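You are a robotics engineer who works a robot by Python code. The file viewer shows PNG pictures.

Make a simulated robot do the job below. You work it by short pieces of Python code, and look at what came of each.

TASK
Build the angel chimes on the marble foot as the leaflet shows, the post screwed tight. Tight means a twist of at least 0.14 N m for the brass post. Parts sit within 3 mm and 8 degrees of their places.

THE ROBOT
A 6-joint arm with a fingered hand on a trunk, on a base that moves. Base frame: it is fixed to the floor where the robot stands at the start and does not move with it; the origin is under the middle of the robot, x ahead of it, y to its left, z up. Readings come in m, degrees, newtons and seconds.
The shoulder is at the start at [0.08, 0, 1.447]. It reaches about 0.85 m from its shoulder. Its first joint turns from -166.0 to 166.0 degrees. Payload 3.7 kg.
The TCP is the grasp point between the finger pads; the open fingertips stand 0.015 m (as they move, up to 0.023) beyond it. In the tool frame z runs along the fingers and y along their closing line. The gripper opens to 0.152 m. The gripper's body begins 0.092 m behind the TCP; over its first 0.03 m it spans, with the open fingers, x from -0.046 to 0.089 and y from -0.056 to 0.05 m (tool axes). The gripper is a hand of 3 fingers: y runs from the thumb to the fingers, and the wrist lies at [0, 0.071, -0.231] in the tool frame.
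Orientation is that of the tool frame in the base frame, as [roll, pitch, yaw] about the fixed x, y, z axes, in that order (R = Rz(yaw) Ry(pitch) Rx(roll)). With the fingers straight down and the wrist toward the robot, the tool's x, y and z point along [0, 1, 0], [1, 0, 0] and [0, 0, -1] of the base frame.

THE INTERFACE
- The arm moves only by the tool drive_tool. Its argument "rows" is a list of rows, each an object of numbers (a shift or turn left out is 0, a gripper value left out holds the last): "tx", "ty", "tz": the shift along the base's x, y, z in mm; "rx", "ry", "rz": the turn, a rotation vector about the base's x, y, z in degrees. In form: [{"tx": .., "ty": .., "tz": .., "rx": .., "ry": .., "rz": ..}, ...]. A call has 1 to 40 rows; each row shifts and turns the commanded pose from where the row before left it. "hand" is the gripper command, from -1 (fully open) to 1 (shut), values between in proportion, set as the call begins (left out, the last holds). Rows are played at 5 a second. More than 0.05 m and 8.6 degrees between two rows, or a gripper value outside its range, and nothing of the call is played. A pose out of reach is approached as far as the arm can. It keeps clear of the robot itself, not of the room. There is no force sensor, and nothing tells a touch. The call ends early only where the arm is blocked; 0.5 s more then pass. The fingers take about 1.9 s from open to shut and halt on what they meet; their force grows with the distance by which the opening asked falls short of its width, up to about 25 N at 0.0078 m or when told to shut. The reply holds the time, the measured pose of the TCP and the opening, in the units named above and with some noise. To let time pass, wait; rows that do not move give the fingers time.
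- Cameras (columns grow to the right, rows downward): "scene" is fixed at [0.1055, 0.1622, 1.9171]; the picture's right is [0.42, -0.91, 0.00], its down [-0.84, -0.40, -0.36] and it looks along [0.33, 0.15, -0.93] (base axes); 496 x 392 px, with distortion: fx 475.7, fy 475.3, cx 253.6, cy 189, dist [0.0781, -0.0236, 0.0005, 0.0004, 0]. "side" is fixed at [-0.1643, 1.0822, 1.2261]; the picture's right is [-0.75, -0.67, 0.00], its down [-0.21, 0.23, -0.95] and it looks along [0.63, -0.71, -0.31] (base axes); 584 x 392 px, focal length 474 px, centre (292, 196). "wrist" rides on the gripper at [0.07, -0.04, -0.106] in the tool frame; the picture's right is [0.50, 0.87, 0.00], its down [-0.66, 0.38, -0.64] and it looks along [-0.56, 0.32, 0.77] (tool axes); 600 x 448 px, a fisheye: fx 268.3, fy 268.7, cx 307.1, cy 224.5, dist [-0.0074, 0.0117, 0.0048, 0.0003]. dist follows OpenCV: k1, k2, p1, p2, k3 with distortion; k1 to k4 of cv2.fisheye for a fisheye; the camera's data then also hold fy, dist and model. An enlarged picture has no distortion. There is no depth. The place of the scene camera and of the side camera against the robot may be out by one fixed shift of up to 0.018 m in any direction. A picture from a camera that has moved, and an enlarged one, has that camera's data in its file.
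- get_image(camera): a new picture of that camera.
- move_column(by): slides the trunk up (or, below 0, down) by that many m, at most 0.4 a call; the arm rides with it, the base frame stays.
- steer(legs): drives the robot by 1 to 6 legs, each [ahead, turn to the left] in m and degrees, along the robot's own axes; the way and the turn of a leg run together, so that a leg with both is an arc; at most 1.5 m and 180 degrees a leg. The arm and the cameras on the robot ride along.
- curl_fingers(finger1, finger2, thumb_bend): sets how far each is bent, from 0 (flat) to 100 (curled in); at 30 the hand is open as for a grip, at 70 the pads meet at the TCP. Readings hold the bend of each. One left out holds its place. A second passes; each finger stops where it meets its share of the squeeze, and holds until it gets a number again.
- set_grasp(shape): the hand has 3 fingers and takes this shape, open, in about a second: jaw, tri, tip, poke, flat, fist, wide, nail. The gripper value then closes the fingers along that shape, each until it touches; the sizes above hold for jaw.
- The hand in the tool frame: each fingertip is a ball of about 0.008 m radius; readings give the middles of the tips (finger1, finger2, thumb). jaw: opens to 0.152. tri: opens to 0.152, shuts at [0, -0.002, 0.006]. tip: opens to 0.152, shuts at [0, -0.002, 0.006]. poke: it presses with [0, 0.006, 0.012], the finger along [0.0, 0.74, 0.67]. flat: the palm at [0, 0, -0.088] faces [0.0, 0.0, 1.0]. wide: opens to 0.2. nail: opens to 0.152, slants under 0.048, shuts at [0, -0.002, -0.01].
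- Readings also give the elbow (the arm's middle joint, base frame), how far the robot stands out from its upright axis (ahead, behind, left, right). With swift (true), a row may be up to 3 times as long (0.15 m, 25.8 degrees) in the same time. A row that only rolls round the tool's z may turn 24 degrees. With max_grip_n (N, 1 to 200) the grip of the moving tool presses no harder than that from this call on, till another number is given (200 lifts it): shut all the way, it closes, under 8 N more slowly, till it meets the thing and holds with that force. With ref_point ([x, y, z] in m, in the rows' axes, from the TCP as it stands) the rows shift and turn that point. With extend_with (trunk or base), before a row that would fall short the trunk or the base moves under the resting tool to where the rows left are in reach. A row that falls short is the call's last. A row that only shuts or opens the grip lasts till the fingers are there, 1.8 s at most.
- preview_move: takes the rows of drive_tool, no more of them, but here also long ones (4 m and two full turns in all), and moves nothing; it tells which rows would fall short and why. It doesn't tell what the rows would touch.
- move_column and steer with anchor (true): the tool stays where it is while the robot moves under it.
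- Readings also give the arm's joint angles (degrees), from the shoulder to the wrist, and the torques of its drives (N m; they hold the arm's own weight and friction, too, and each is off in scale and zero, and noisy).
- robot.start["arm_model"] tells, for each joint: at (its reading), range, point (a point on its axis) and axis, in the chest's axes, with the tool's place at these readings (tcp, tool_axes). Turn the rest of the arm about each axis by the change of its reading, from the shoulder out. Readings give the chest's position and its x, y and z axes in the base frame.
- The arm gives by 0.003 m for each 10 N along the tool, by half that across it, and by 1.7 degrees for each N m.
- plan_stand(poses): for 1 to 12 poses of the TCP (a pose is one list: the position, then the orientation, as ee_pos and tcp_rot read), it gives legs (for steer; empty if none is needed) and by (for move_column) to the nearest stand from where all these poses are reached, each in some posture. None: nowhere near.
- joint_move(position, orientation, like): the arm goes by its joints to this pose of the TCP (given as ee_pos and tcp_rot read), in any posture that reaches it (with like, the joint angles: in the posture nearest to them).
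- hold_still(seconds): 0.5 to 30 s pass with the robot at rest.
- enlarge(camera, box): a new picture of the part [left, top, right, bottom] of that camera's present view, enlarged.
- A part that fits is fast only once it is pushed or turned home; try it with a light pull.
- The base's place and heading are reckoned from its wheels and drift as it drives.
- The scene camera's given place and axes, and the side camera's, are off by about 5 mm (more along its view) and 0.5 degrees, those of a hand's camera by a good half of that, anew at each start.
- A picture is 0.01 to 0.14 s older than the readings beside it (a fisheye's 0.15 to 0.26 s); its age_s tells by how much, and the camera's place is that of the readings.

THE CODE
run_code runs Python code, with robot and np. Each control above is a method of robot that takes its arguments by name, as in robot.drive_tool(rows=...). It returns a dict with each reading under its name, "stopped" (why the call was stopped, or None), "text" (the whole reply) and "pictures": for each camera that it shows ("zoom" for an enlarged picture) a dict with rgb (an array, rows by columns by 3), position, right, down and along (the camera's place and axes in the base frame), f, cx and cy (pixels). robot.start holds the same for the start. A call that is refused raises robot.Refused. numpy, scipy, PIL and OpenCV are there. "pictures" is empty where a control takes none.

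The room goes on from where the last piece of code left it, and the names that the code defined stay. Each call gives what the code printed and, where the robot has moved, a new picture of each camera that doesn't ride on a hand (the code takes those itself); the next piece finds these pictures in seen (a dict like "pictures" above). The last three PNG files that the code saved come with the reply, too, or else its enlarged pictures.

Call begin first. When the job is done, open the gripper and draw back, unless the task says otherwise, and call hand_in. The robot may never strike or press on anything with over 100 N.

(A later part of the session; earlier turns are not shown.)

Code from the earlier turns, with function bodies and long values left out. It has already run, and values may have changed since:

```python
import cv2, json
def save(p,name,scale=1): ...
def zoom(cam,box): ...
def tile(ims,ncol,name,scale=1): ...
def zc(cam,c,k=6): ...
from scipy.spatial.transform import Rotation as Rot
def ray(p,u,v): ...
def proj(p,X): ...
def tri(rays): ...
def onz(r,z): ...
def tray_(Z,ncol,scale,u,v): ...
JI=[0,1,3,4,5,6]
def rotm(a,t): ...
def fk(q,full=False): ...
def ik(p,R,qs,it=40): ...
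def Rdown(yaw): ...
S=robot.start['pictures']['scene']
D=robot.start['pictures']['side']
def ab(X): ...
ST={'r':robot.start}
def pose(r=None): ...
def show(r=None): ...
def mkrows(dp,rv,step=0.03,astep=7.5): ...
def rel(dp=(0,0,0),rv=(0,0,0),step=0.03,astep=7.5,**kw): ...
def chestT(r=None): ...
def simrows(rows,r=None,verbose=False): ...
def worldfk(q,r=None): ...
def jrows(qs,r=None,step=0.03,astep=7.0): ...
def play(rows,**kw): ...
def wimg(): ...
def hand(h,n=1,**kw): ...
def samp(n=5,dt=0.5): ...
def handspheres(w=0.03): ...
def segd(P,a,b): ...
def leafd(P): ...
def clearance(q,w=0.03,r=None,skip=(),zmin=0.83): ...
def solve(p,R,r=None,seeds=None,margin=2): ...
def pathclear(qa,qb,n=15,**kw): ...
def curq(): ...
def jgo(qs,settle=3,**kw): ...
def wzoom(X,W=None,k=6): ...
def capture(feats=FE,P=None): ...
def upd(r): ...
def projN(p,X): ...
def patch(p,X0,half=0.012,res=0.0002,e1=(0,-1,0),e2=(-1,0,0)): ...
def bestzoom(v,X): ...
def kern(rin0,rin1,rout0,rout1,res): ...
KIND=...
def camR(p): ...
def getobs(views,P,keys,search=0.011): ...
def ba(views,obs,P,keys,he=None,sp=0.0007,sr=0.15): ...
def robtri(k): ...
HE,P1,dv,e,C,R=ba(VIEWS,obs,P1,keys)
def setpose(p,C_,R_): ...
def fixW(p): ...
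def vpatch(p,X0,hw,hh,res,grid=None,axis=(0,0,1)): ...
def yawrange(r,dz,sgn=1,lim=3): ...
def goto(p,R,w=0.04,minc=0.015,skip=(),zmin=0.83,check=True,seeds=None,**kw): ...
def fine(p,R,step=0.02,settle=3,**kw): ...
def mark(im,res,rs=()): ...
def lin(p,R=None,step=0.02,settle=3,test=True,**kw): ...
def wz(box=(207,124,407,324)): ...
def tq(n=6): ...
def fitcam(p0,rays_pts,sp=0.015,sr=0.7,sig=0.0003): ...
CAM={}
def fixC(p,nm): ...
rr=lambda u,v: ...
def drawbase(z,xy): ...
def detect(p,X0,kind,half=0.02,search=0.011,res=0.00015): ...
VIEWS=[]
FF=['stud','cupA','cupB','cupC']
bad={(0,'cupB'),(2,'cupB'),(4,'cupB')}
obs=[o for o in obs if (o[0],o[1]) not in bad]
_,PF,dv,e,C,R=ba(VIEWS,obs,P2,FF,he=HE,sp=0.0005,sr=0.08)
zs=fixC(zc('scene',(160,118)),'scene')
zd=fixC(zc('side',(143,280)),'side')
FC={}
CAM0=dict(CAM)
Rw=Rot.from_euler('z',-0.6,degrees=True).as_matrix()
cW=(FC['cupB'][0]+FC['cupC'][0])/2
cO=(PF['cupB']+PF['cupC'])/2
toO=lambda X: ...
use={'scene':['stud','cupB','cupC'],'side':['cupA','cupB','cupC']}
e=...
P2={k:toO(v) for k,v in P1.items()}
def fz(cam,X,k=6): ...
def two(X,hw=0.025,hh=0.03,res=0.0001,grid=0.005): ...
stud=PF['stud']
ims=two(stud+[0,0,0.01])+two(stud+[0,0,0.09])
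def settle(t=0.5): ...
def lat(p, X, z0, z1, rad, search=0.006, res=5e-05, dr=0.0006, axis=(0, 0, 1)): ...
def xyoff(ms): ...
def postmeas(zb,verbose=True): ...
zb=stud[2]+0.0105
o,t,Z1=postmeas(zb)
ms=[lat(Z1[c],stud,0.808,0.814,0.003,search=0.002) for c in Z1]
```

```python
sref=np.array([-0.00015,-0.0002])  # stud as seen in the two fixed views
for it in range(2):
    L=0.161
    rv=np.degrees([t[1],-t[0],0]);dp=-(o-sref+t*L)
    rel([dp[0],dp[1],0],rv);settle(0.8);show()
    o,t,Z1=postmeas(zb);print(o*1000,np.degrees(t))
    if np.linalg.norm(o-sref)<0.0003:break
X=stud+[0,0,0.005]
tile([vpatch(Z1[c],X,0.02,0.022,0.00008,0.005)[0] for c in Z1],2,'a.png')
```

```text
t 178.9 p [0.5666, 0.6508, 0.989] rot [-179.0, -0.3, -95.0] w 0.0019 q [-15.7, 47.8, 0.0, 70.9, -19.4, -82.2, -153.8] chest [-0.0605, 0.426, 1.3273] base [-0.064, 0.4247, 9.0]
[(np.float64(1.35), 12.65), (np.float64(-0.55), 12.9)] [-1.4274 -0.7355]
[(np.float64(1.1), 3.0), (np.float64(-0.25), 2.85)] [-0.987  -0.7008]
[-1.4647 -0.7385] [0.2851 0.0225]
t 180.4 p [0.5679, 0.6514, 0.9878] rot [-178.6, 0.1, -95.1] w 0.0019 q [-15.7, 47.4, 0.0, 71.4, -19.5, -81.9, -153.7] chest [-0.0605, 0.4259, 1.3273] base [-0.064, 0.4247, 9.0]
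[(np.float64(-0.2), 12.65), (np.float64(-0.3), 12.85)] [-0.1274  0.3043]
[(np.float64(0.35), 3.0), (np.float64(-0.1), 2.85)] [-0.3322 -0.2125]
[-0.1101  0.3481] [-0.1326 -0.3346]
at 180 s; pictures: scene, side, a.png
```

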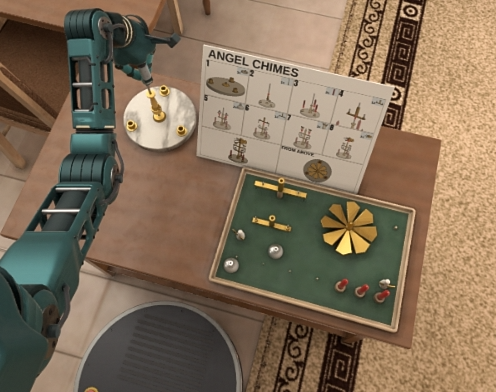

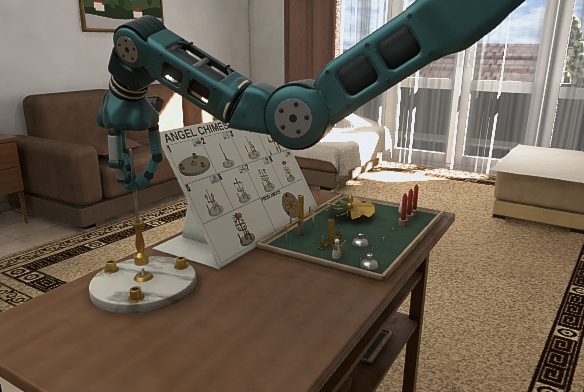

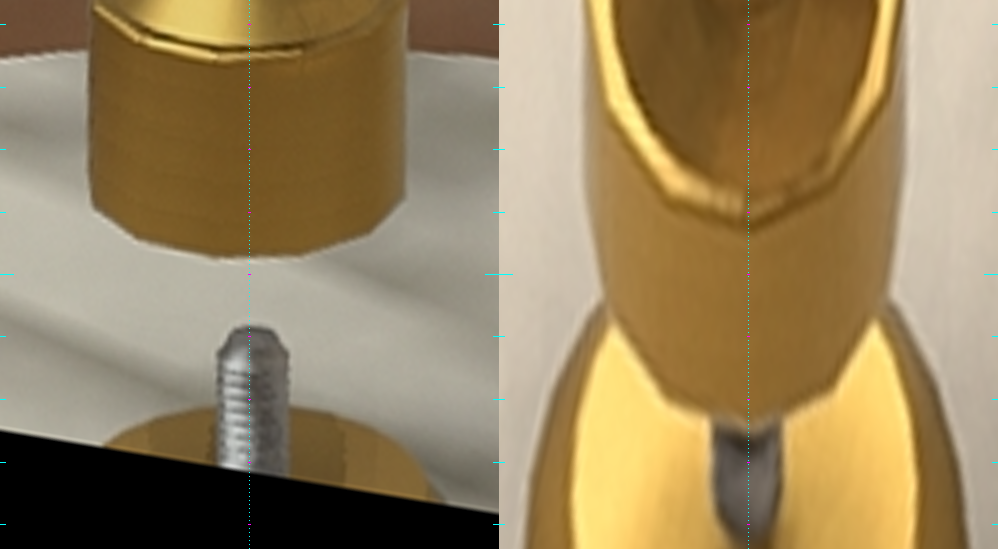

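```python
SIG=np.array([0.045,0.05,0.05,0.012,0.012,0.01])
def jac(r=None):
    r=r or ST['r'];c,C_=chestT(r);T,ax,pt=fk(np.array(r['joint angles']),True)
    return np.vstack([C_@np.cross(ax,T[:3,3]-pt).T,C_@ax.T])
def force(dt,r=None,full=False):
    J=jac(r);A=-J.T if full else -J[:3].T
    return np.linalg.lstsq(A/SIG[:,None],np.array(dt)[JI]/SIG,rcond=None)[0]
rel([0.0,-0.0004,-0.009],step=0.004);settle();t0=tq(6);show()
for i in range(12):
    rel([0,0,-0.001]);settle();F=force(tq(3)-t0);print(i,ST['r']['ee_pos'],F.round(2))
    if F[2]>2.2:break
X=stud+[0,0,0.0]
tile(two(X,0.02,0.022,0.00008),2,'a.png')
```

```text
t 185.1 p [0.5673, 0.6514, 0.9792] rot [-178.6, 0.1, -95.1] w 0.0019 q [-15.7, 47.0, 0.0, 70.3, -19.5, -80.5, -153.2] chest [-0.0605, 0.4259, 1.3273] base [-0.064, 0.4247, 9.0]
0 [0.5683, 0.6517, 0.978] [-0.01  0.    0.04]
1 [0.5683, 0.6516, 0.978] [ 0.02 -0.03  0.06]
2 [0.5671, 0.6514, 0.9773] [ 0.01  0.05 -0.  ]
3 [0.5679, 0.6502, 0.9758] [0.01 0.02 0.01]
4 [0.5681, 0.6511, 0.9749] [ 0.06  0.03 -0.01]
5 [0.5675, 0.65, 0.9748] [-0.09 -0.    0.02]
6 [0.5675, 0.6506, 0.9724] [-0.04  0.03  0.14]
7 [0.5671, 0.6506, 0.9722] [-0.08 -0.01  0.12]
8 [0.567, 0.6503, 0.9702] [-0.14 -0.01  0.19]
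9 [0.5672, 0.6518, 0.97] [-0.04 -0.03  0.09]
10 [0.5689, 0.6517, 0.9676] [-0.55 -1.74 -0.45]
11 [0.5685, 0.6514, 0.9674] [1.82 0.1  1.21]
at 218 s; pictures: scene, side, a.png
```

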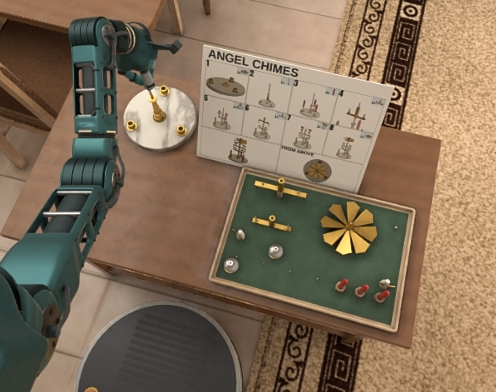

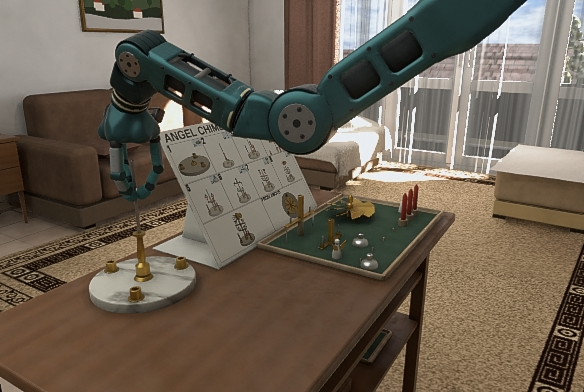

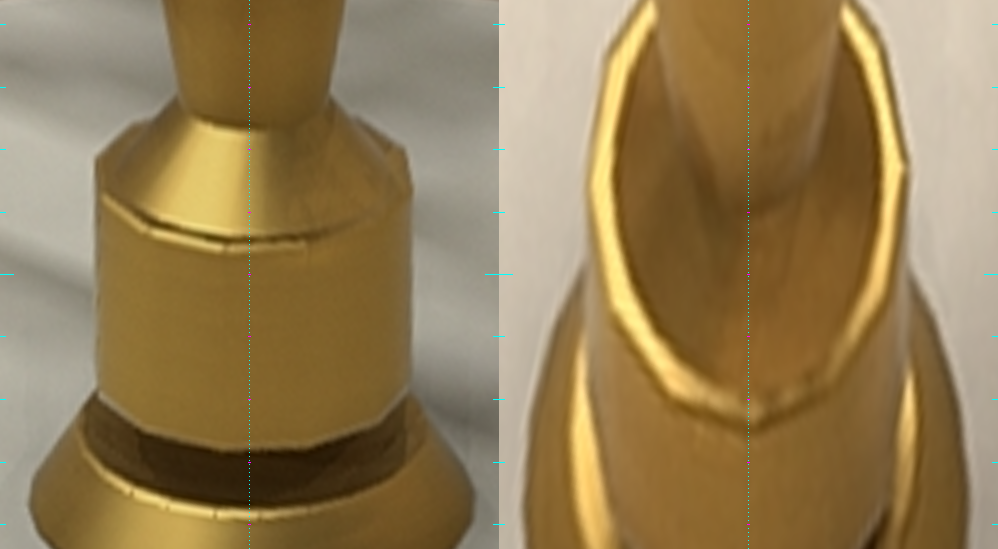

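```python
zA=wz((217,100,397,390))
r=hand(0.72,4);settle();show()
zB=wz((217,100,397,390))
def rodline(zs=(0.90,0.93,1.0)):
    Z={c:fz(c,[stud[0],stud[1],0.92],4) for c in('side','scene')};out=[]
    for z_ in zs:
        ms=[lat(Z[c],stud,z_-0.006,z_+0.006,0.003,dr=0.0003) for c in Z];out.append(xyoff(ms));print(z_,[round(m[0]*1000,2) for m in ms],out[-1]*1000)
    return Z
Z=rodline()
tile([zA,zB,Z['side'],Z['scene']],4,'a.png',0.8)
```

```text
t 220.2 p [0.5665, 0.6519, 0.968] rot [-178.6, 0.2, -95.1] w 0.0214 q [-15.7, 46.0, 0.0, 69.7, -19.6, -78.9, -152.6] chest [-0.0608, 0.4258, 1.3273] base [-0.064, 0.4247, 9.0]
0.9 [np.float64(0.5), np.float64(0.3)] [-0.0812 -0.5303]
0.93 [np.float64(0.6), np.float64(-4.3)] [-4.237   1.7494]
1.0 [np.float64(0.65), np.float64(-2.4)] [-2.584  0.739]
at 220 s; pictures: scene, side, a.png
```

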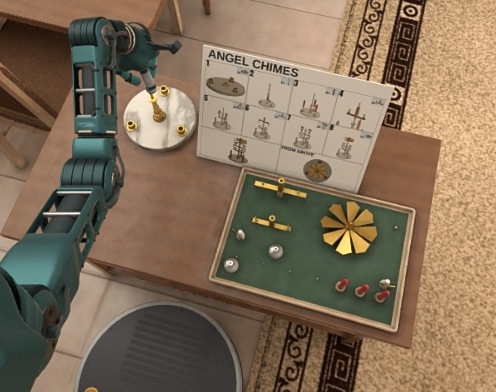

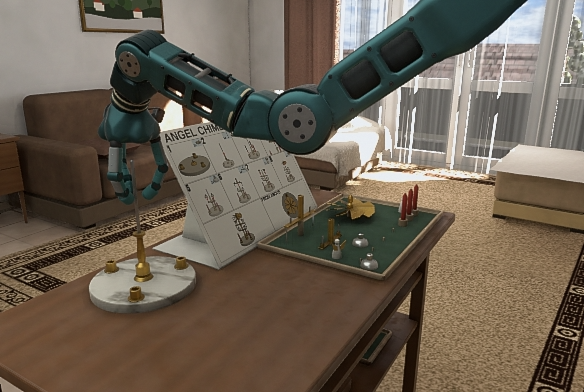

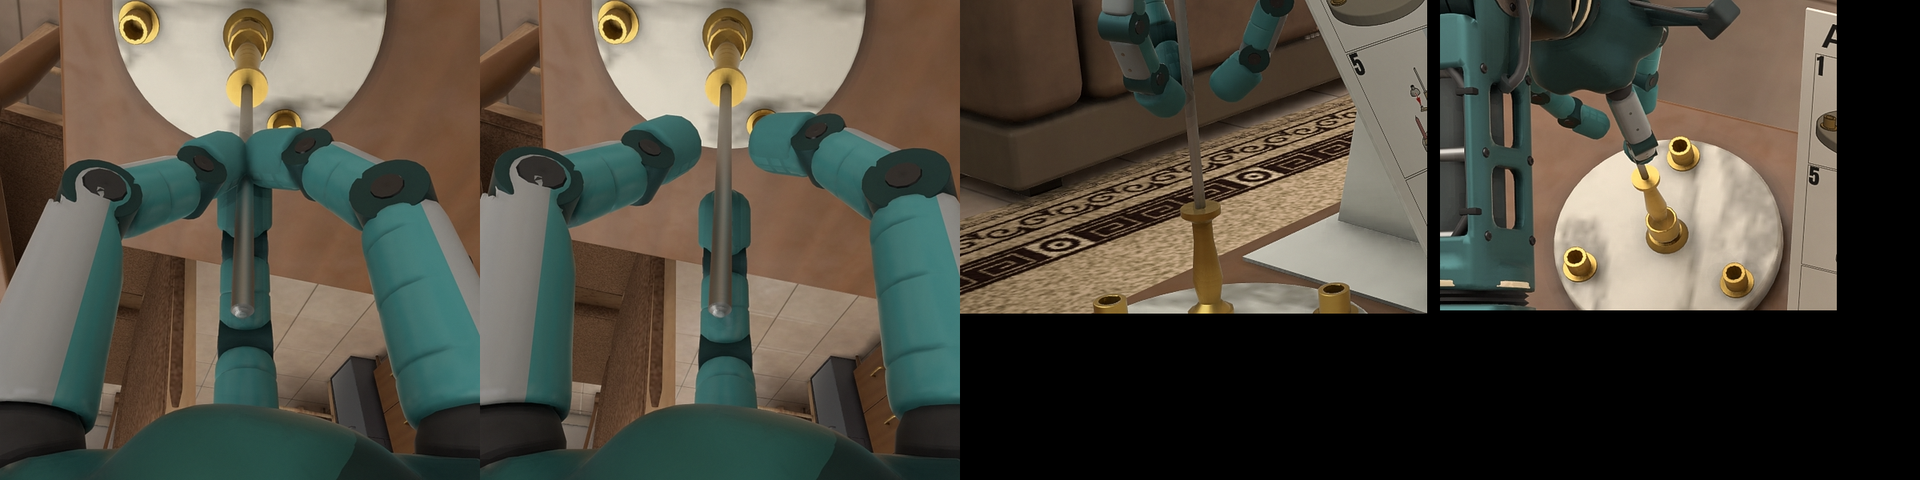

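```python
def lin(p,R=None,step=0.02,ns=2,test=True,**kw):
    p0,R0=pose();R=R0 if R is None else R
    rv=np.degrees(Rot.from_matrix(R@R0.T).as_rotvec());rows=mkrows(np.array(p)-p0,rv,step)
    if test:
        o=simrows(rows)
        if not all(x[0] for x in o):raise Exception('lin: IK fails at rows %s'%[i for i,x in enumerate(o) if not x[0]])
    play(rows+[{}]*ns,**kw);return settle(0.6)
lin([0.5672,0.6518,0.962],Rdown(-85));show()
BASE={}
for k in range(5):
    if k:rel([0,0,0],[0,0,-18],astep=6);settle(0.6)
    BASE[k]=tq(5);show()
ims=[wz((217,100,397,390))]
for k in range(3,-1,-1):
    rel([0,0,0],[0,0,18],astep=6);settle(0.6);b=tq(5);print(k,ST['r']['ee_pos'],force(b-BASE[k]).round(2),(b-BASE[k]).round(3));BASE[k]=(BASE[k]+b)/2
ims.append(wz((217,100,397,390)))
tile(ims,2,'a.png')
```

```text
t 221.7 p [0.5696, 0.6519, 0.9598] rot [-179.9, -0.4, -85.0] w 0.0214 q [-14.3, 46.1, 0.0, 68.4, -12.4, -76.3, -162.9] chest [-0.0608, 0.4258, 1.3273] base [-0.064, 0.4247, 9.0]
t 224.3 p [0.5697, 0.652, 0.9598] rot [-179.9, -0.4, -85.0] w 0.0214 q [-14.3, 46.1, 0.0, 68.4, -12.4, -76.3, -162.8] chest [-0.0608, 0.4258, 1.3273] base [-0.064, 0.4247, 9.0]
t 228.5 p [0.567, 0.6505, 0.9619] rot [-179.9, 0.1, -103.0] w 0.0214 q [-16.2, 48.0, 0.0, 64.8, -23.9, -80.2, -144.6] chest [-0.0608, 0.4258, 1.3273] base [-0.064, 0.4247, 9.0]
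t 232.7 p [0.568, 0.6503, 0.9609] rot [179.8, -0.2, -120.7] w 0.0214 q [-17.7, 51.8, 0.0, 56.6, -32.9, -85.3, -126.5] chest [-0.0608, 0.4258, 1.3273] base [-0.064, 0.4247, 9.0]
t 236.7 p [0.5683, 0.6487, 0.9623] rot [-179.9, -0.1, -138.9] w 0.0214 q [-18.6, 57.3, 0.0, 44.9, -38.8, -91.1, -108.0] chest [-0.0608, 0.4258, 1.3273] base [-0.064, 0.4247, 9.0]
t 240.9 p [0.5682, 0.6505, 0.9606] rot [180.0, 0.0, -157.0] w 0.0214 q [-18.8, 69.3, 0.0, 18.0, -39.9, -91.2, -84.5] chest [-0.0608, 0.4258, 1.3273] base [-0.064, 0.4247, 9.0]
3 [0.5673, 0.6511, 0.9632] [-0.02 -0.03 -0.02] [ 0.01   0.036 -0.036 -0.     0.006  0.006  0.006]
2 [0.5659, 0.6514, 0.9613] [0.05 0.05 0.01] [-0.024 -0.068 -0.006  0.024 -0.016 -0.018  0.   ]
1 [0.5664, 0.6514, 0.9618] [ 0.05  0.01 -0.02] [-0.014 -0.016 -0.036  0.01  -0.004 -0.012  0.004]
0 [0.5679, 0.6506, 0.9624] [ 0.02 -0.    0.04] [-0.012 -0.046 -0.002  0.01   0.    -0.006  0.004]
at 257 s; pictures: scene, side, a.png
```

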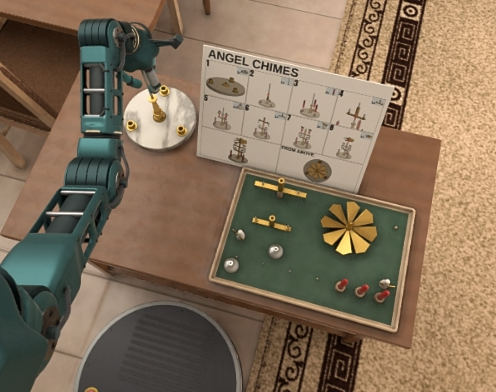

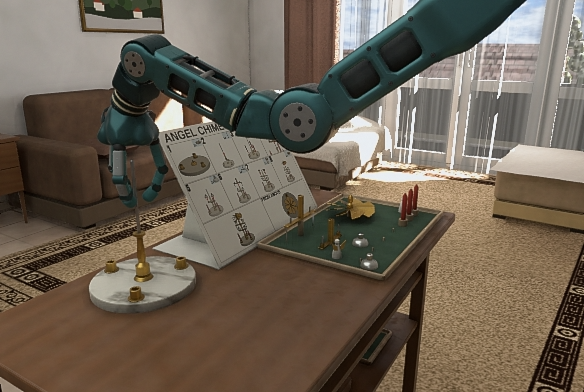

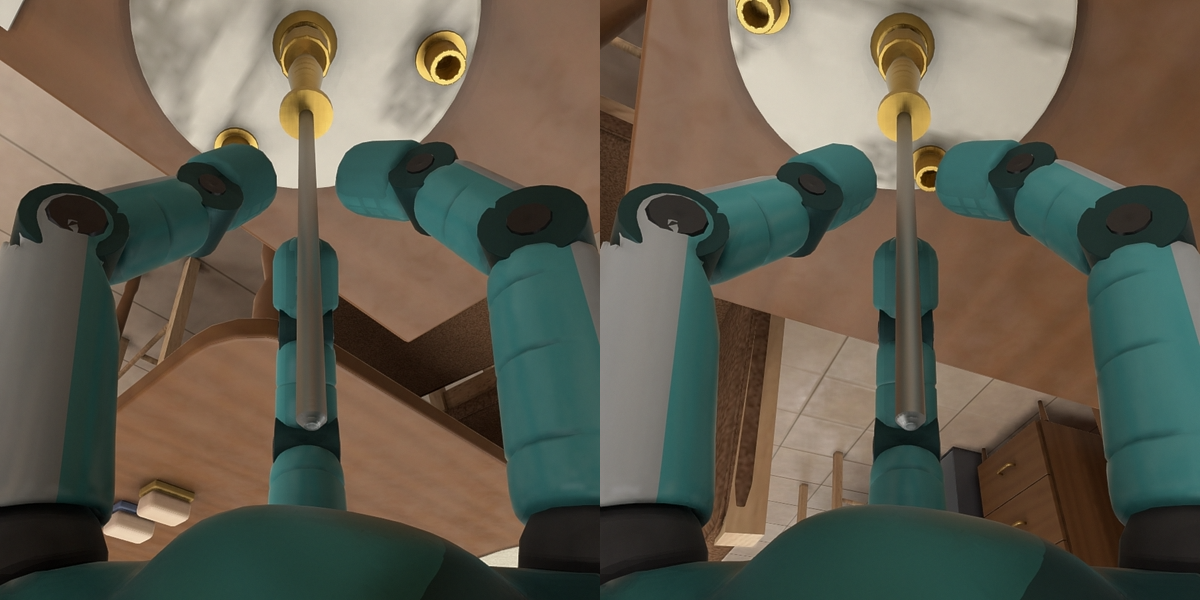

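```python
def wr(k,n=4): 
    w=force(tq(n)-BASE[k],full=True);return w
def fmt(w): return 'F %s  M %s'%(w[:3].round(2),w[3:].round(3))
J=jac();print('noise',np.sqrt(np.diag(np.linalg.inv((J/SIG)@(J/SIG).T))))
def basepic():
    X=stud+[0,0,-0.004];return vpatch(fz('side',X),X,0.02,0.016,0.0001,0.005)[0]
ims=[basepic()]
hand(1,6,max_grip_n=10);settle();print(ST['r']['gripper_width'],fmt(wr(0)))
for k in range(1,5):
    rel([0,0,-0.00005],[0,0,-18],astep=4.5);settle(0.6);w=wr(k);print(k,ST['r']['tcp_rot'],fmt(w));ims.append(basepic())
    if np.linalg.norm(w[:2])>3:break
tile(ims,5,'a.png',0.95)
```

```text
noise [0.3631 0.1758 0.1097 0.0416 0.0797 0.0172]
0.0016 F [-0.73  0.01 -0.6 ]  M [0.032 0.16  0.022]
1 [-180.0, -0.4, -102.7] F [ 0.03  0.86 -1.52]  M [0.132 0.264 0.058]
2 [179.8, -0.4, -120.8] F [-1.19 -0.24 -1.54]  M [0.095 0.079 0.049]
3 [179.8, 0.0, -138.8] F [-1.39 -0.73 -1.41]  M [ 0.129 -0.124  0.083]
4 [179.7, -0.2, -156.6] F [-1.67  0.75 -1.41]  M [0.293 0.141 0.014]
at 278 s; pictures: scene, side, a.png
```

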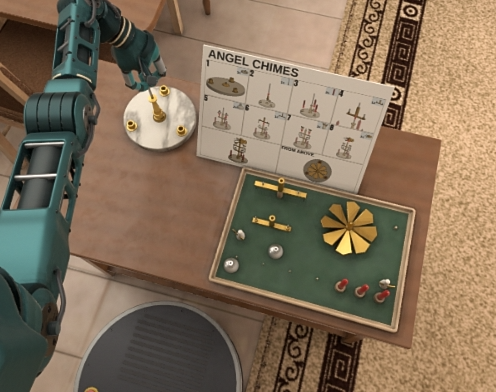

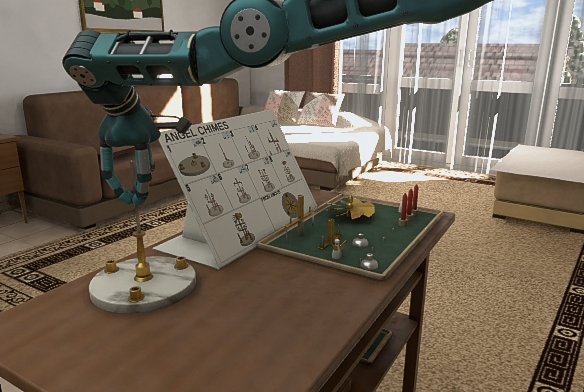

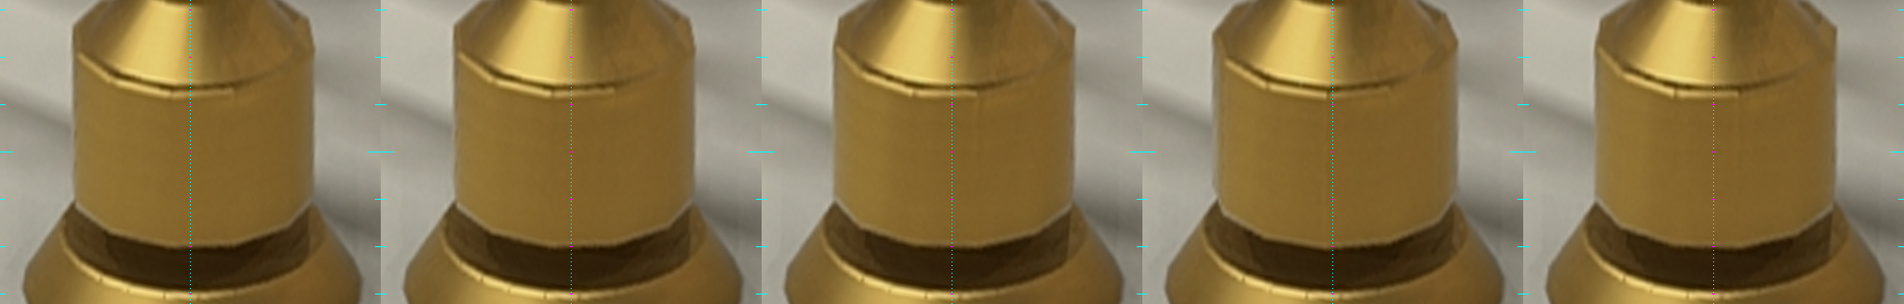

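```python
def back(dz):
    hand(0.75,3);rel([0,0,dz],[0,0,72],astep=8);settle(0.5)
def stroke(push=0.0012,grip=15,n=3):
    hand(1,5,max_grip_n=grip);rel([0,0,-push]);settle(0.5);w0=wr(0,n)
    rel([0,0,-0.0002],[0,0,-72],astep=6);settle(0.6);w=wr(4,n)
    return w0,w
back(0.0002)
ims=[]
for i in range(5):
    w0,w=stroke();print(i,ST['r']['ee_pos'],ST['r']['tcp_rot'],fmt(w0),'|',fmt(w));ims.append(basepic())
    back(0.0014)
    if np.linalg.norm(w[:2])>3.5:break
tile(ims,5,'a.png',0.95)
```

```text
0 [0.5674, 0.6505, 0.9613] [-179.9, 0.0, -156.9] F [0.05 0.41 1.6 ]  M [0.065 0.032 0.007] | F [0.5  0.55 0.35]  M [-0.12   0.329 -0.088]
1 [0.5689, 0.6496, 0.9609] [179.9, -0.1, -156.7] F [ 1.64  0.52 -0.09]  M [ 0.001 -0.131 -0.014] | F [-7.76 -5.97  2.29]  M [ 0.808 -1.847  0.652]
at 309 s; pictures: scene, side, a.png
```

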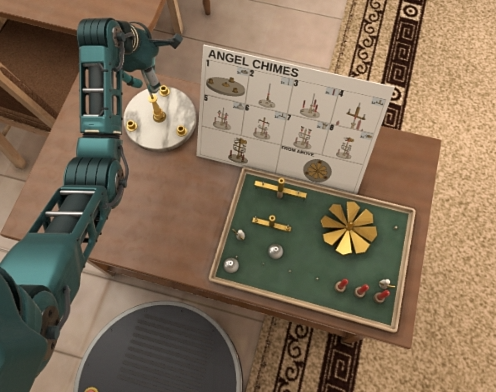

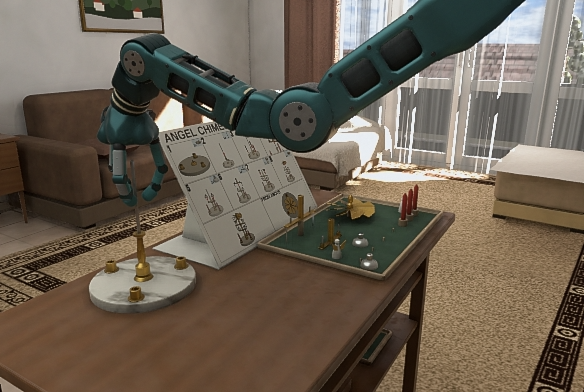

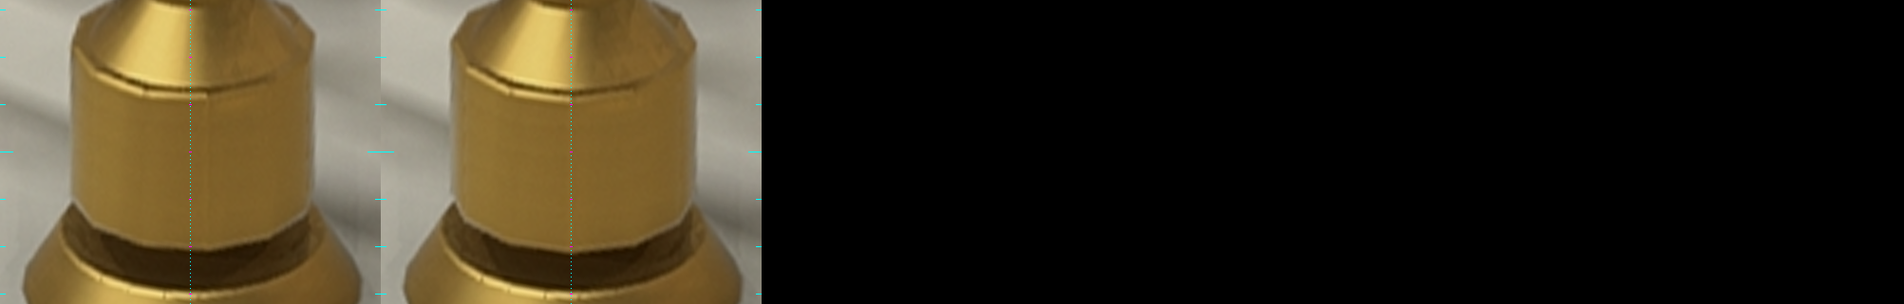

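```python
def footcheck(show_=True,keys=('cupA','cupB','cupC')):
    zs=fz('scene',stud);out={}
    for k in keys:
        Xd,sc,im,c=detect(zs,PF[k],'cup',search=0.008);out[k]=(Xd-PF[k])[:2]*1000
    if show_:print({k:v.round(2).tolist() for k,v in out.items()})
    return out
footcheck()
hand(0.5,3);upd(robot.move_column(by=-0.05,anchor=True));settle();show()
lin([0.5674,0.6512,0.962],Rdown(-85));show()
hand(0.75,3)
BASE={0:tq(8)};rel([0,0,0],[0,0,-72],astep=6);settle(0.8);BASE[4]=tq(8);show()
zB=wz((217,100,397,390))
rel([0,0,0],[0,0,72],astep=8);settle(0.8);show();print(fmt(wr(0)))
zA=wz((217,100,397,390));tile([zA,zB],2,'a.png')
```

```text
{'cupA': [-0.19, 0.1], 'cupB': [-0.02, 0.17], 'cupC': [0.07, 0.05]}
t 312.3 p [0.5683, 0.6499, 0.964] rot [179.9, -0.4, -85.3] w 0.0382 q [-14.2, 49.7, 0.0, 72.8, -12.2, -84.3, -164.5] chest [-0.0617, 0.4265, 1.2772] base [-0.064, 0.4247, 9.0]
t 313.5 p [0.5664, 0.653, 0.9612] rot [-179.8, 0.3, -84.7] w 0.0382 q [-14.2, 49.1, 0.0, 73.3, -11.5, -83.8, -164.6] chest [-0.0617, 0.4265, 1.2772] base [-0.064, 0.4247, 9.0]
t 326.6 p [0.5658, 0.6521, 0.9618] rot [179.9, 0.0, -156.6] w 0.0193 q [-19.0, 66.1, 0.0, 36.0, -41.0, -102.3, -94.3] chest [-0.0617, 0.4265, 1.2772] base [-0.064, 0.4247, 9.0]
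t 329.7 p [0.5673, 0.6515, 0.9613] rot [-179.8, 0.0, -84.8] w 0.0193 q [-14.2, 49.3, 0.0, 73.2, -11.6, -83.8, -164.6] chest [-0.0617, 0.4266, 1.2772] base [-0.064, 0.4247, 9.0]
F [-0.43 -0.15 -0.  ]  M [ 0.033 -0.095  0.002]
at 332 s; pictures: scene, side, a.png
```

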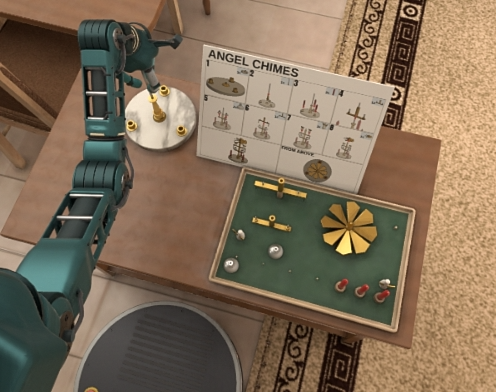

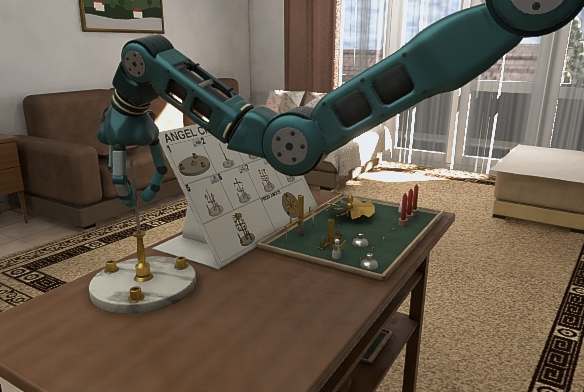

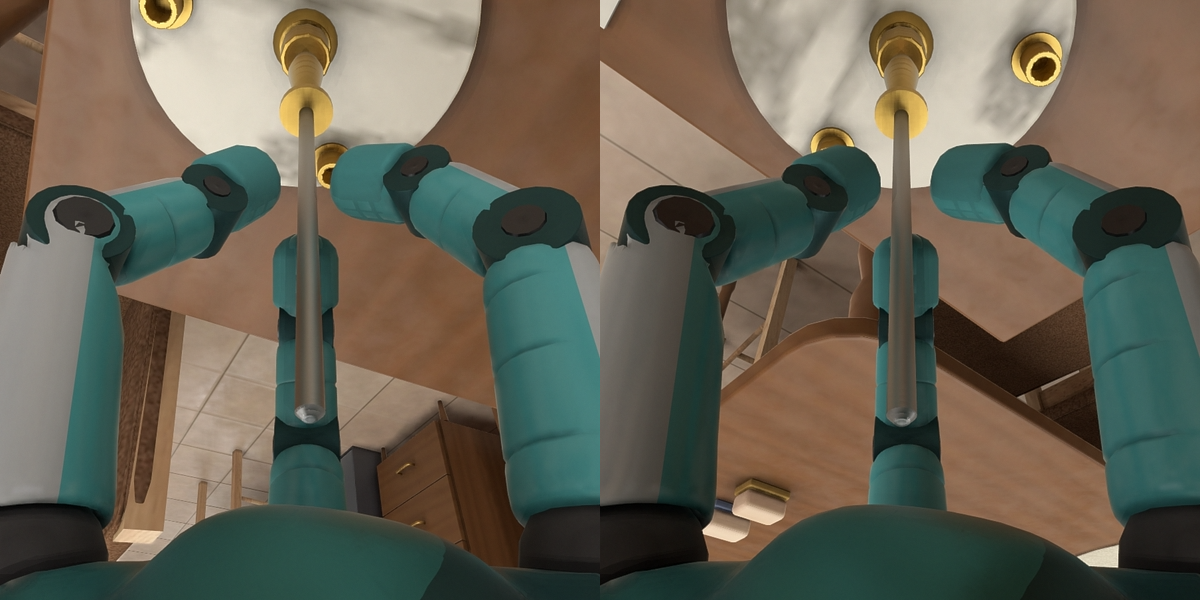

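```python
SD=np.array([0.0006,-0.0005,-0.0003])
def wr2(k,n=3):
    L=np.array([upd(robot.hold_still(seconds=0.5))['joint torques'] for i in range(n)]);d=L.mean(0)-BASE[k]
    return force(d,full=True),force(d),L.std(0).max()
def fmt2(x): return 'F3 %s Mz %.3f sd %.2f'%(x[1].round(1),x[0][5],x[2])
def stroke(push=0.001,grip=15):
    hand(1,5,max_grip_n=grip);rel([0,0,-push]);settle(0.5);a=wr2(0,2)
    rel(SD,[0,0,-72],astep=6);settle(0.6);b=wr2(4,3);return a,b
def back(push=0.001):
    hand(0.75,3);rel(-SD+[0,0,push],[0,0,72],astep=8);settle(0.5)
ims=[]
for i in range(5):
    a,b=stroke();print(i,ST['r']['tcp_rot'],fmt2(a),'|',fmt2(b));ims.append(basepic())
    back()
    if np.linalg.norm(b[1][:2])>4:break
footcheck();tile(ims,5,'a.png',0.95)
```

```text
0 [-179.7, 0.4, -156.6] F3 [ 3.1 -0.6  0.5] Mz -0.083 sd 0.03 | F3 [ 1.  -2.4  2.4] Mz 0.065 sd 0.04
1 [-179.9, 0.5, -156.5] F3 [ 0.8  2.8 -0.8] Mz 0.116 sd 0.08 | F3 [ 5.1  0.7 -0.5] Mz -0.057 sd 0.03
{'cupA': [-0.29, 0.09], 'cupB': [-0.13, 0.15], 'cupC': [-0.03, 0.04]}
at 358 s; pictures: scene, side, a.png
```

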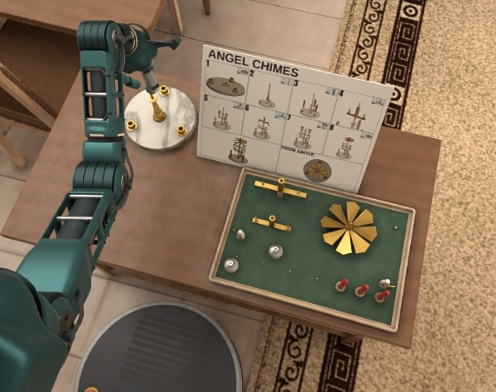

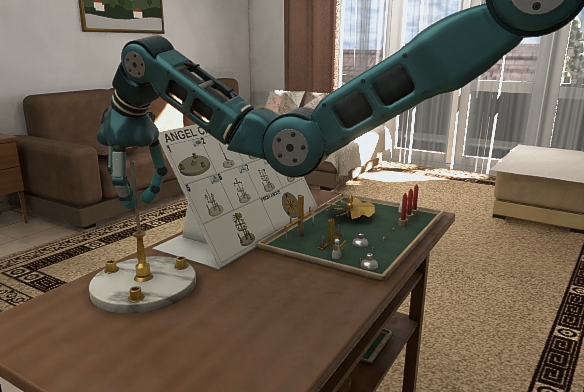

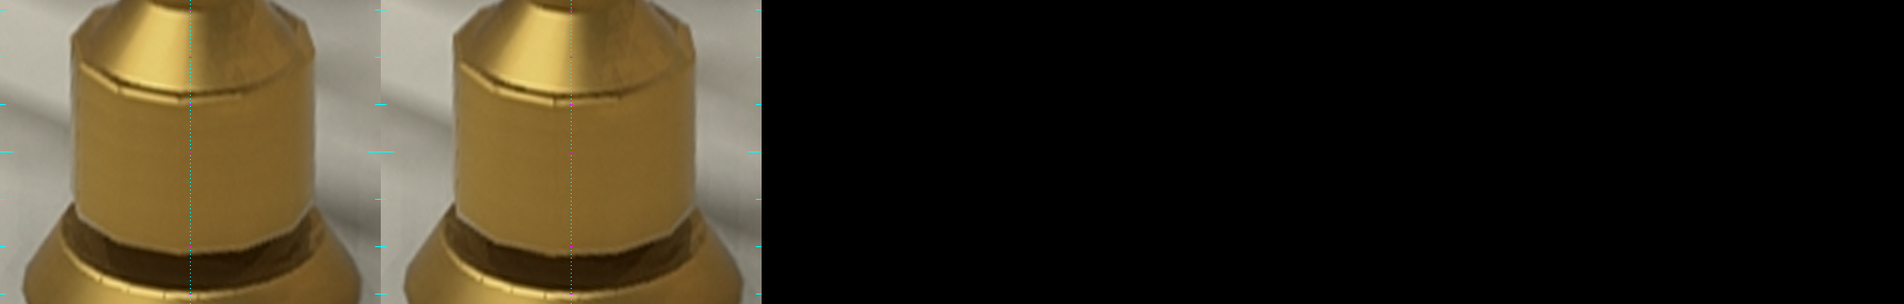

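```python
ims=[]
for i in range(10):
    a,b=stroke(grip=8);print(i,ST['r']['tcp_rot'],fmt2(a),'|',fmt2(b));ims.append(basepic())
    back()
    if i%2==1:
        fc=footcheck()
        if max(np.linalg.norm(v) for v in fc.values())>1.0:break
tile(ims,5,'a.png',0.95)
```

```text
0 [-179.8, 0.8, -156.4] F3 [ 1.2 -1.5  0.1] Mz -0.113 sd 0.03 | F3 [ 7.2 -0.1 -0.4] Mz 0.028 sd 0.06
1 [180.0, 0.2, -156.8] F3 [-0.4 -1.1 -0.6] Mz -0.065 sd 0.04 | F3 [ 3.8  1.3 -1.3] Mz -0.033 sd 0.12
{'cupA': [-0.42, 0.07], 'cupB': [-0.26, 0.15], 'cupC': [-0.16, 0.04]}
2 [-179.7, 0.6, -156.8] F3 [-0.8  1.3 -0.1] Mz 0.059 sd 0.06 | F3 [ 9.2  1.3 -0.5] Mz -0.060 sd 0.08
3 [-179.6, 0.9, -156.8] F3 [-0.3 -0.7 -0.4] Mz -0.015 sd 0.07 | F3 [10.3  1.9  0.8] Mz -0.019 sd 0.06
{'cupA': [-0.4, -1.45], 'cupB': [0.01, -0.24], 'cupC': [-1.0, -0.73]}
at 410 s; pictures: scene, side, a.png
```

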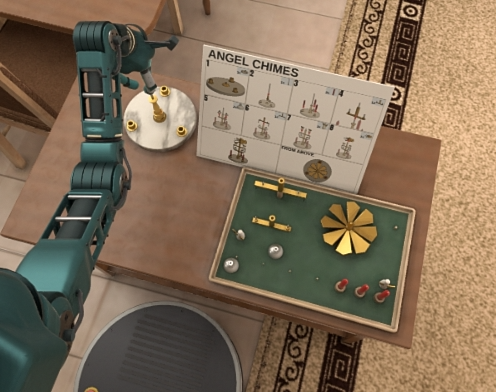

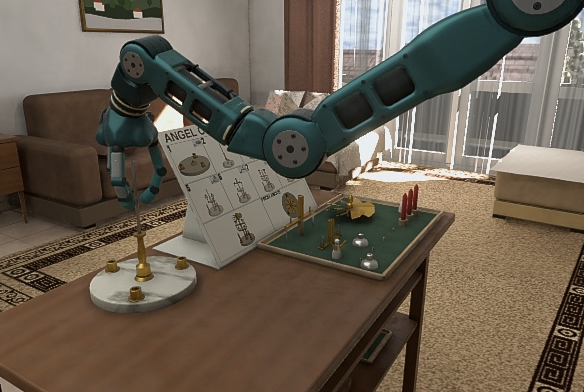

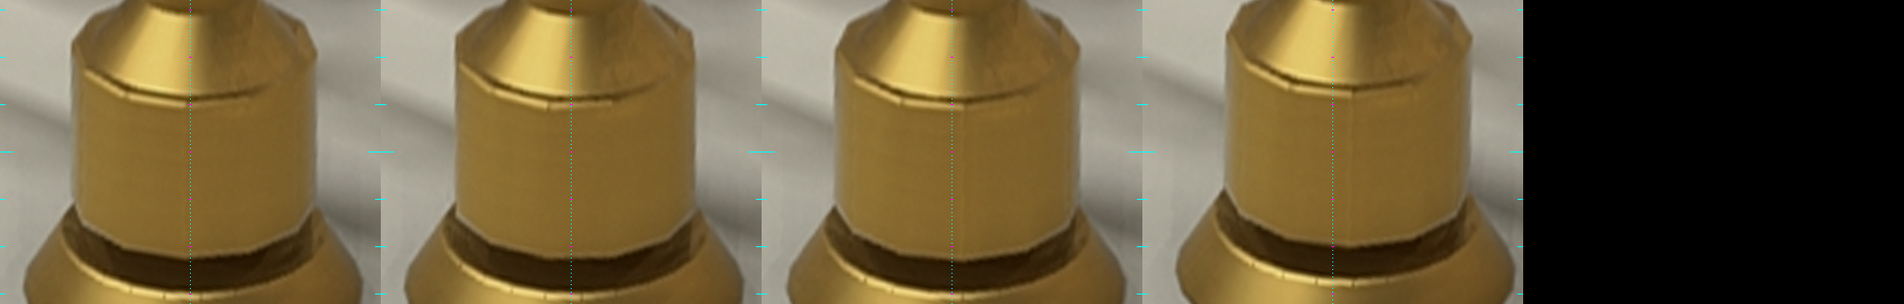

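```python
def rodoff():
    # rod position in the tool frame from the wrist camera: top tip + known height
    z=wz((257,130,357,350));p,R=pose()
    return z
show();ims=[]
ims.append(wz((217,100,397,390)))
for k in range(4):
    rel(SD/4,[0,0,-18],astep=6);settle(0.8);show()
    if k in(1,3):ims.append(wz((217,100,397,390)))
print(fmt2(wr2(4)))
tile(ims,3,'a.png')
```

```text
t 410.3 p [0.562, 0.6583, 0.9602] rot [-179.9, 0.1, -84.7] w 0.0192 q [-15.0, 48.7, 0.0, 74.2, -12.1, -84.4, -164.1] chest [-0.0612, 0.4258, 1.2773] base [-0.064, 0.4247, 9.0]
t 412.1 p [0.5618, 0.6584, 0.9601] rot [-179.9, 0.2, -102.6] w 0.0192 q [-17.1, 50.6, 0.0, 70.1, -23.7, -87.6, -147.2] chest [-0.0612, 0.4259, 1.2773] base [-0.064, 0.4247, 9.0]
t 413.9 p [0.5622, 0.6591, 0.9613] rot [-180.0, 0.4, -120.6] w 0.0192 q [-18.7, 53.8, 0.0, 63.2, -33.1, -92.5, -130.2] chest [-0.061, 0.4259, 1.2773] base [-0.064, 0.4247, 9.0]
t 415.7 p [0.5618, 0.6579, 0.9615] rot [179.8, 0.0, -138.7] w 0.0207 q [-19.4, 58.7, 0.0, 52.5, -39.2, -98.4, -113.1] chest [-0.0609, 0.4258, 1.2773] base [-0.064, 0.4247, 9.0]
t 417.5 p [0.5616, 0.6574, 0.9623] rot [-179.7, 0.2, -156.8] w 0.0197 q [-19.7, 65.1, 0.0, 38.3, -41.5, -103.6, -94.5] chest [-0.0611, 0.4257, 1.2773] base [-0.064, 0.4247, 9.0]
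F3 [ 0.2 -0.6  0.1] Mz -0.017 sd 0.08
at 419 s; pictures: scene, side, a.png
```

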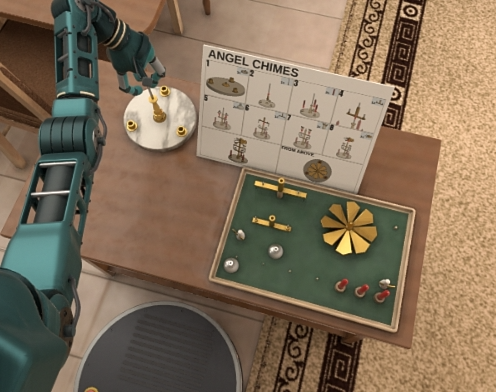

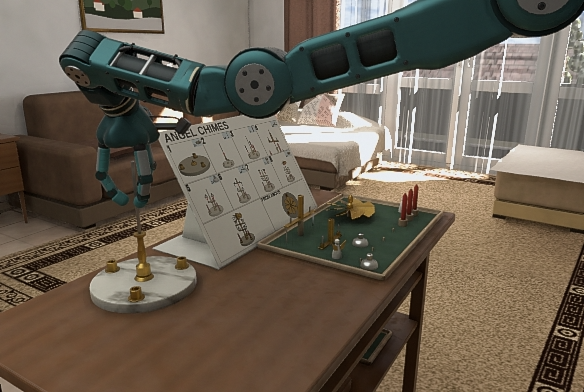

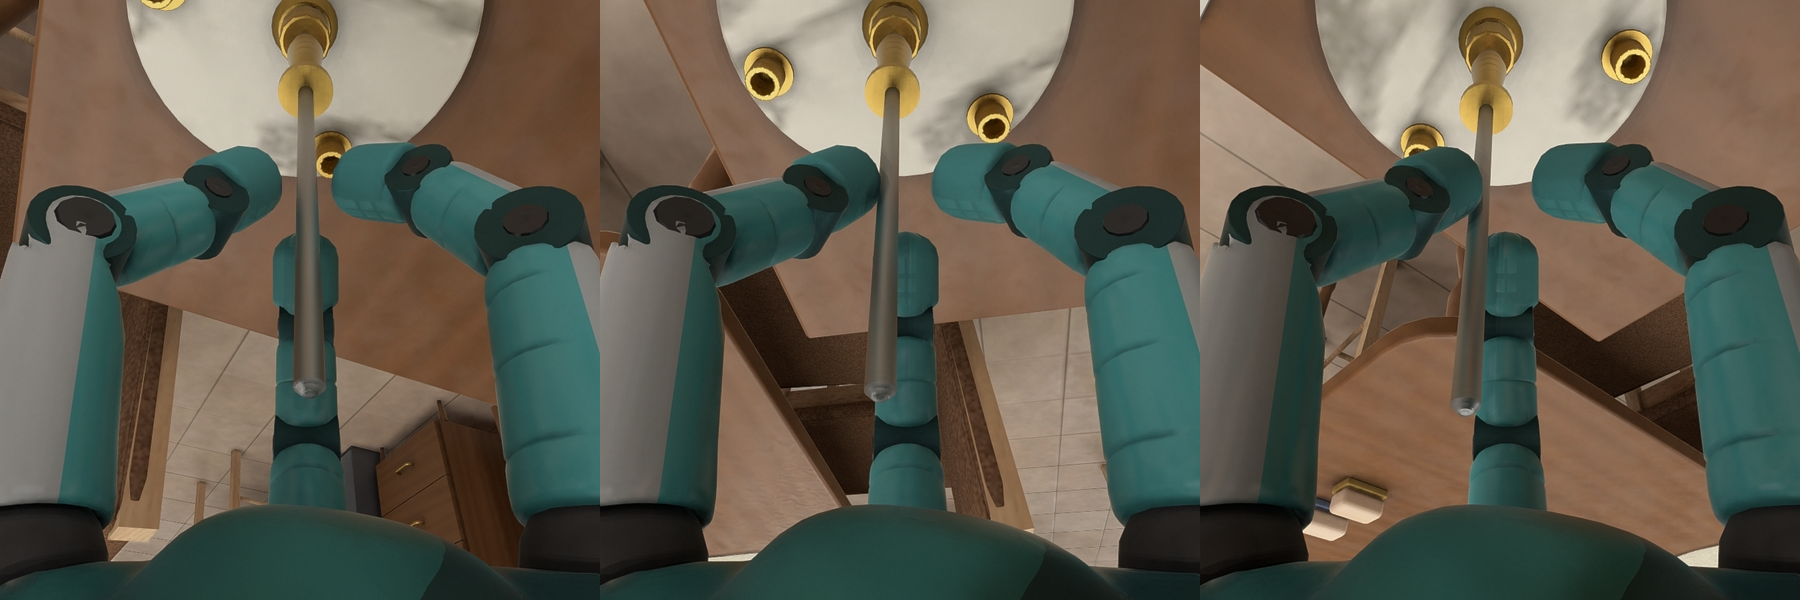

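```python
def disc(p,X0,rad,search=0.01,res=0.0002,ch=None):
    # centre of a horizontal circular edge of radius rad near X0 (edge-gradient Hough)
    im,X=patch(p,X0,rad+search+0.002,res);f=cv2.GaussianBlur(np.log(im.astype(np.float32)+15),(0,0),1.0)
    gy,gx=np.gradient(f,axis=(0,1));n=im.shape[0]//2;m=int(search/res);s=np.zeros((2*m+1,2*m+1),np.float32)
    for a in np.linspace(0,2*np.pi,72,endpoint=False):
        c,sn=np.cos(a),np.sin(a);g=np.sqrt(np.linalg.norm(gx*c+gy*sn,axis=2)).astype(np.float32)
        M=np.float32([[1,0,n-m+rad/res*c],[0,1,n-m+rad/res*sn]]);s+=cv2.warpAffine(g,M,(2*m+1,2*m+1),flags=cv2.INTER_LINEAR|cv2.WARP_INVERSE_MAP)
    i,j=np.unravel_index(s.argmax(),s.shape);di=dj=0
    if 0<i<2*m and 0<j<2*m:
        di=0.5*(s[i-1,j]-s[i+1,j])/(s[i-1,j]-2*s[i,j]+s[i+1,j]);dj=0.5*(s[i,j-1]-s[i,j+1])/(s[i,j-1]-2*s[i,j]+s[i,j+1])
    Xd=X[i+n-m,j+n-m]+di*(X[1,0]-X[0,0])+dj*(X[0,1]-X[0,0])
    im=im.copy()
    for a in np.linspace(0,2*np.pi,40):im[int(round(i+di+n-m+rad/res*np.sin(a))),int(round(j+dj+n-m+rad/res*np.cos(a)))]=(255,0,255)
    return Xd,s.max()/72,im
ZC=0.890
def rodrel():
    z=wz((257,90,357,190));p,R=pose()
    Xd,sc,im=disc(z,[p[0],p[1],ZC],0.011,search=0.012)
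    return (Xd-p)[:2],sc,im
G=np.array([0.00075,0.0013,0])
def centre(tol=0.0003,yaw=None,z=None):
    for it in range(4):
        d,sc,im=rodrel();p,R=pose();e=d-(R@G)[:2]
        rv=np.zeros(3)
        if yaw is not None:
            rv=np.degrees(Rot.from_matrix(Rdown(yaw)@R.T).as_rotvec())
            if np.linalg.norm(rv)<0.6:rv*=0
        dz=0 if z is None or abs(z-p[2])<0.002 else z-p[2]
        if np.linalg.norm(e)<tol and not rv.any() and dz==0:break
        assert np.linalg.norm(e)<0.012
        rel([e[0],e[1],dz],rv);settle(0.6)
    return e,im
hand(0.6,2)
e,im1=centre();print(e*1000);show();BASE[4]=tq(5)
hand(1,6,max_grip_n=8);settle();print(fmt2(wr2(4)));d,sc,im2=rodrel();print('closed',(pose()[1].T@np.r_[d,0])*1000)
hand(0.7,3);settle();d,sc,im=rodrel();print('open',(pose()[1].T@np.r_[d,0])*1000)
rel([0,0,0],[0,0,72],astep=8);settle(0.8);d,sc,im=rodrel();print('at -85',(pose()[1].T@np.r_[d,0])*1000)
e,im3=centre(yaw=-85,z=0.962);print(e*1000);show();BASE[0]=tq(5)
hand(1,6,max_grip_n=8);settle();print(fmt2(wr2(0)));d,sc,im4=rodrel();print('closed',(pose()[1].T@np.r_[d,0])*1000)
tile([im1,im2,im3,im4],4,'a.png',1.5)
```

```text
[-0.6899  3.0792]
t 424.5 p [0.5675, 0.6514, 0.9611] rot [-179.8, 0.2, -156.6] w 0.0315 q [-18.9, 65.6, 0.0, 36.9, -41.3, -102.4, -94.5] chest [-0.0612, 0.426, 1.2773] base [-0.064, 0.4247, 9.0]
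F3 [ 0.9  1.8 -0.7] Mz -0.024 sd 0.09
closed [ 2.9951 -0.0371 -0.0102]
open [ 2.5387  0.4009 -0.0154]
at -85 [-0.4123  1.9319 -0.0075]
[0.7156 0.6703]
t 441.6 p [0.5673, 0.6512, 0.9624] rot [-179.8, -0.1, -84.9] w 0.0223 q [-14.1, 49.2, 0.0, 73.1, -11.6, -83.8, -164.7] chest [-0.0612, 0.4259, 1.2773] base [-0.064, 0.4247, 9.0]
F3 [ 2.  -0.4 -0.4] Mz -0.040 sd 0.07
closed [ 1.0189  2.0098 -0.0052]
at 448 s; pictures: scene, side, a.png
```

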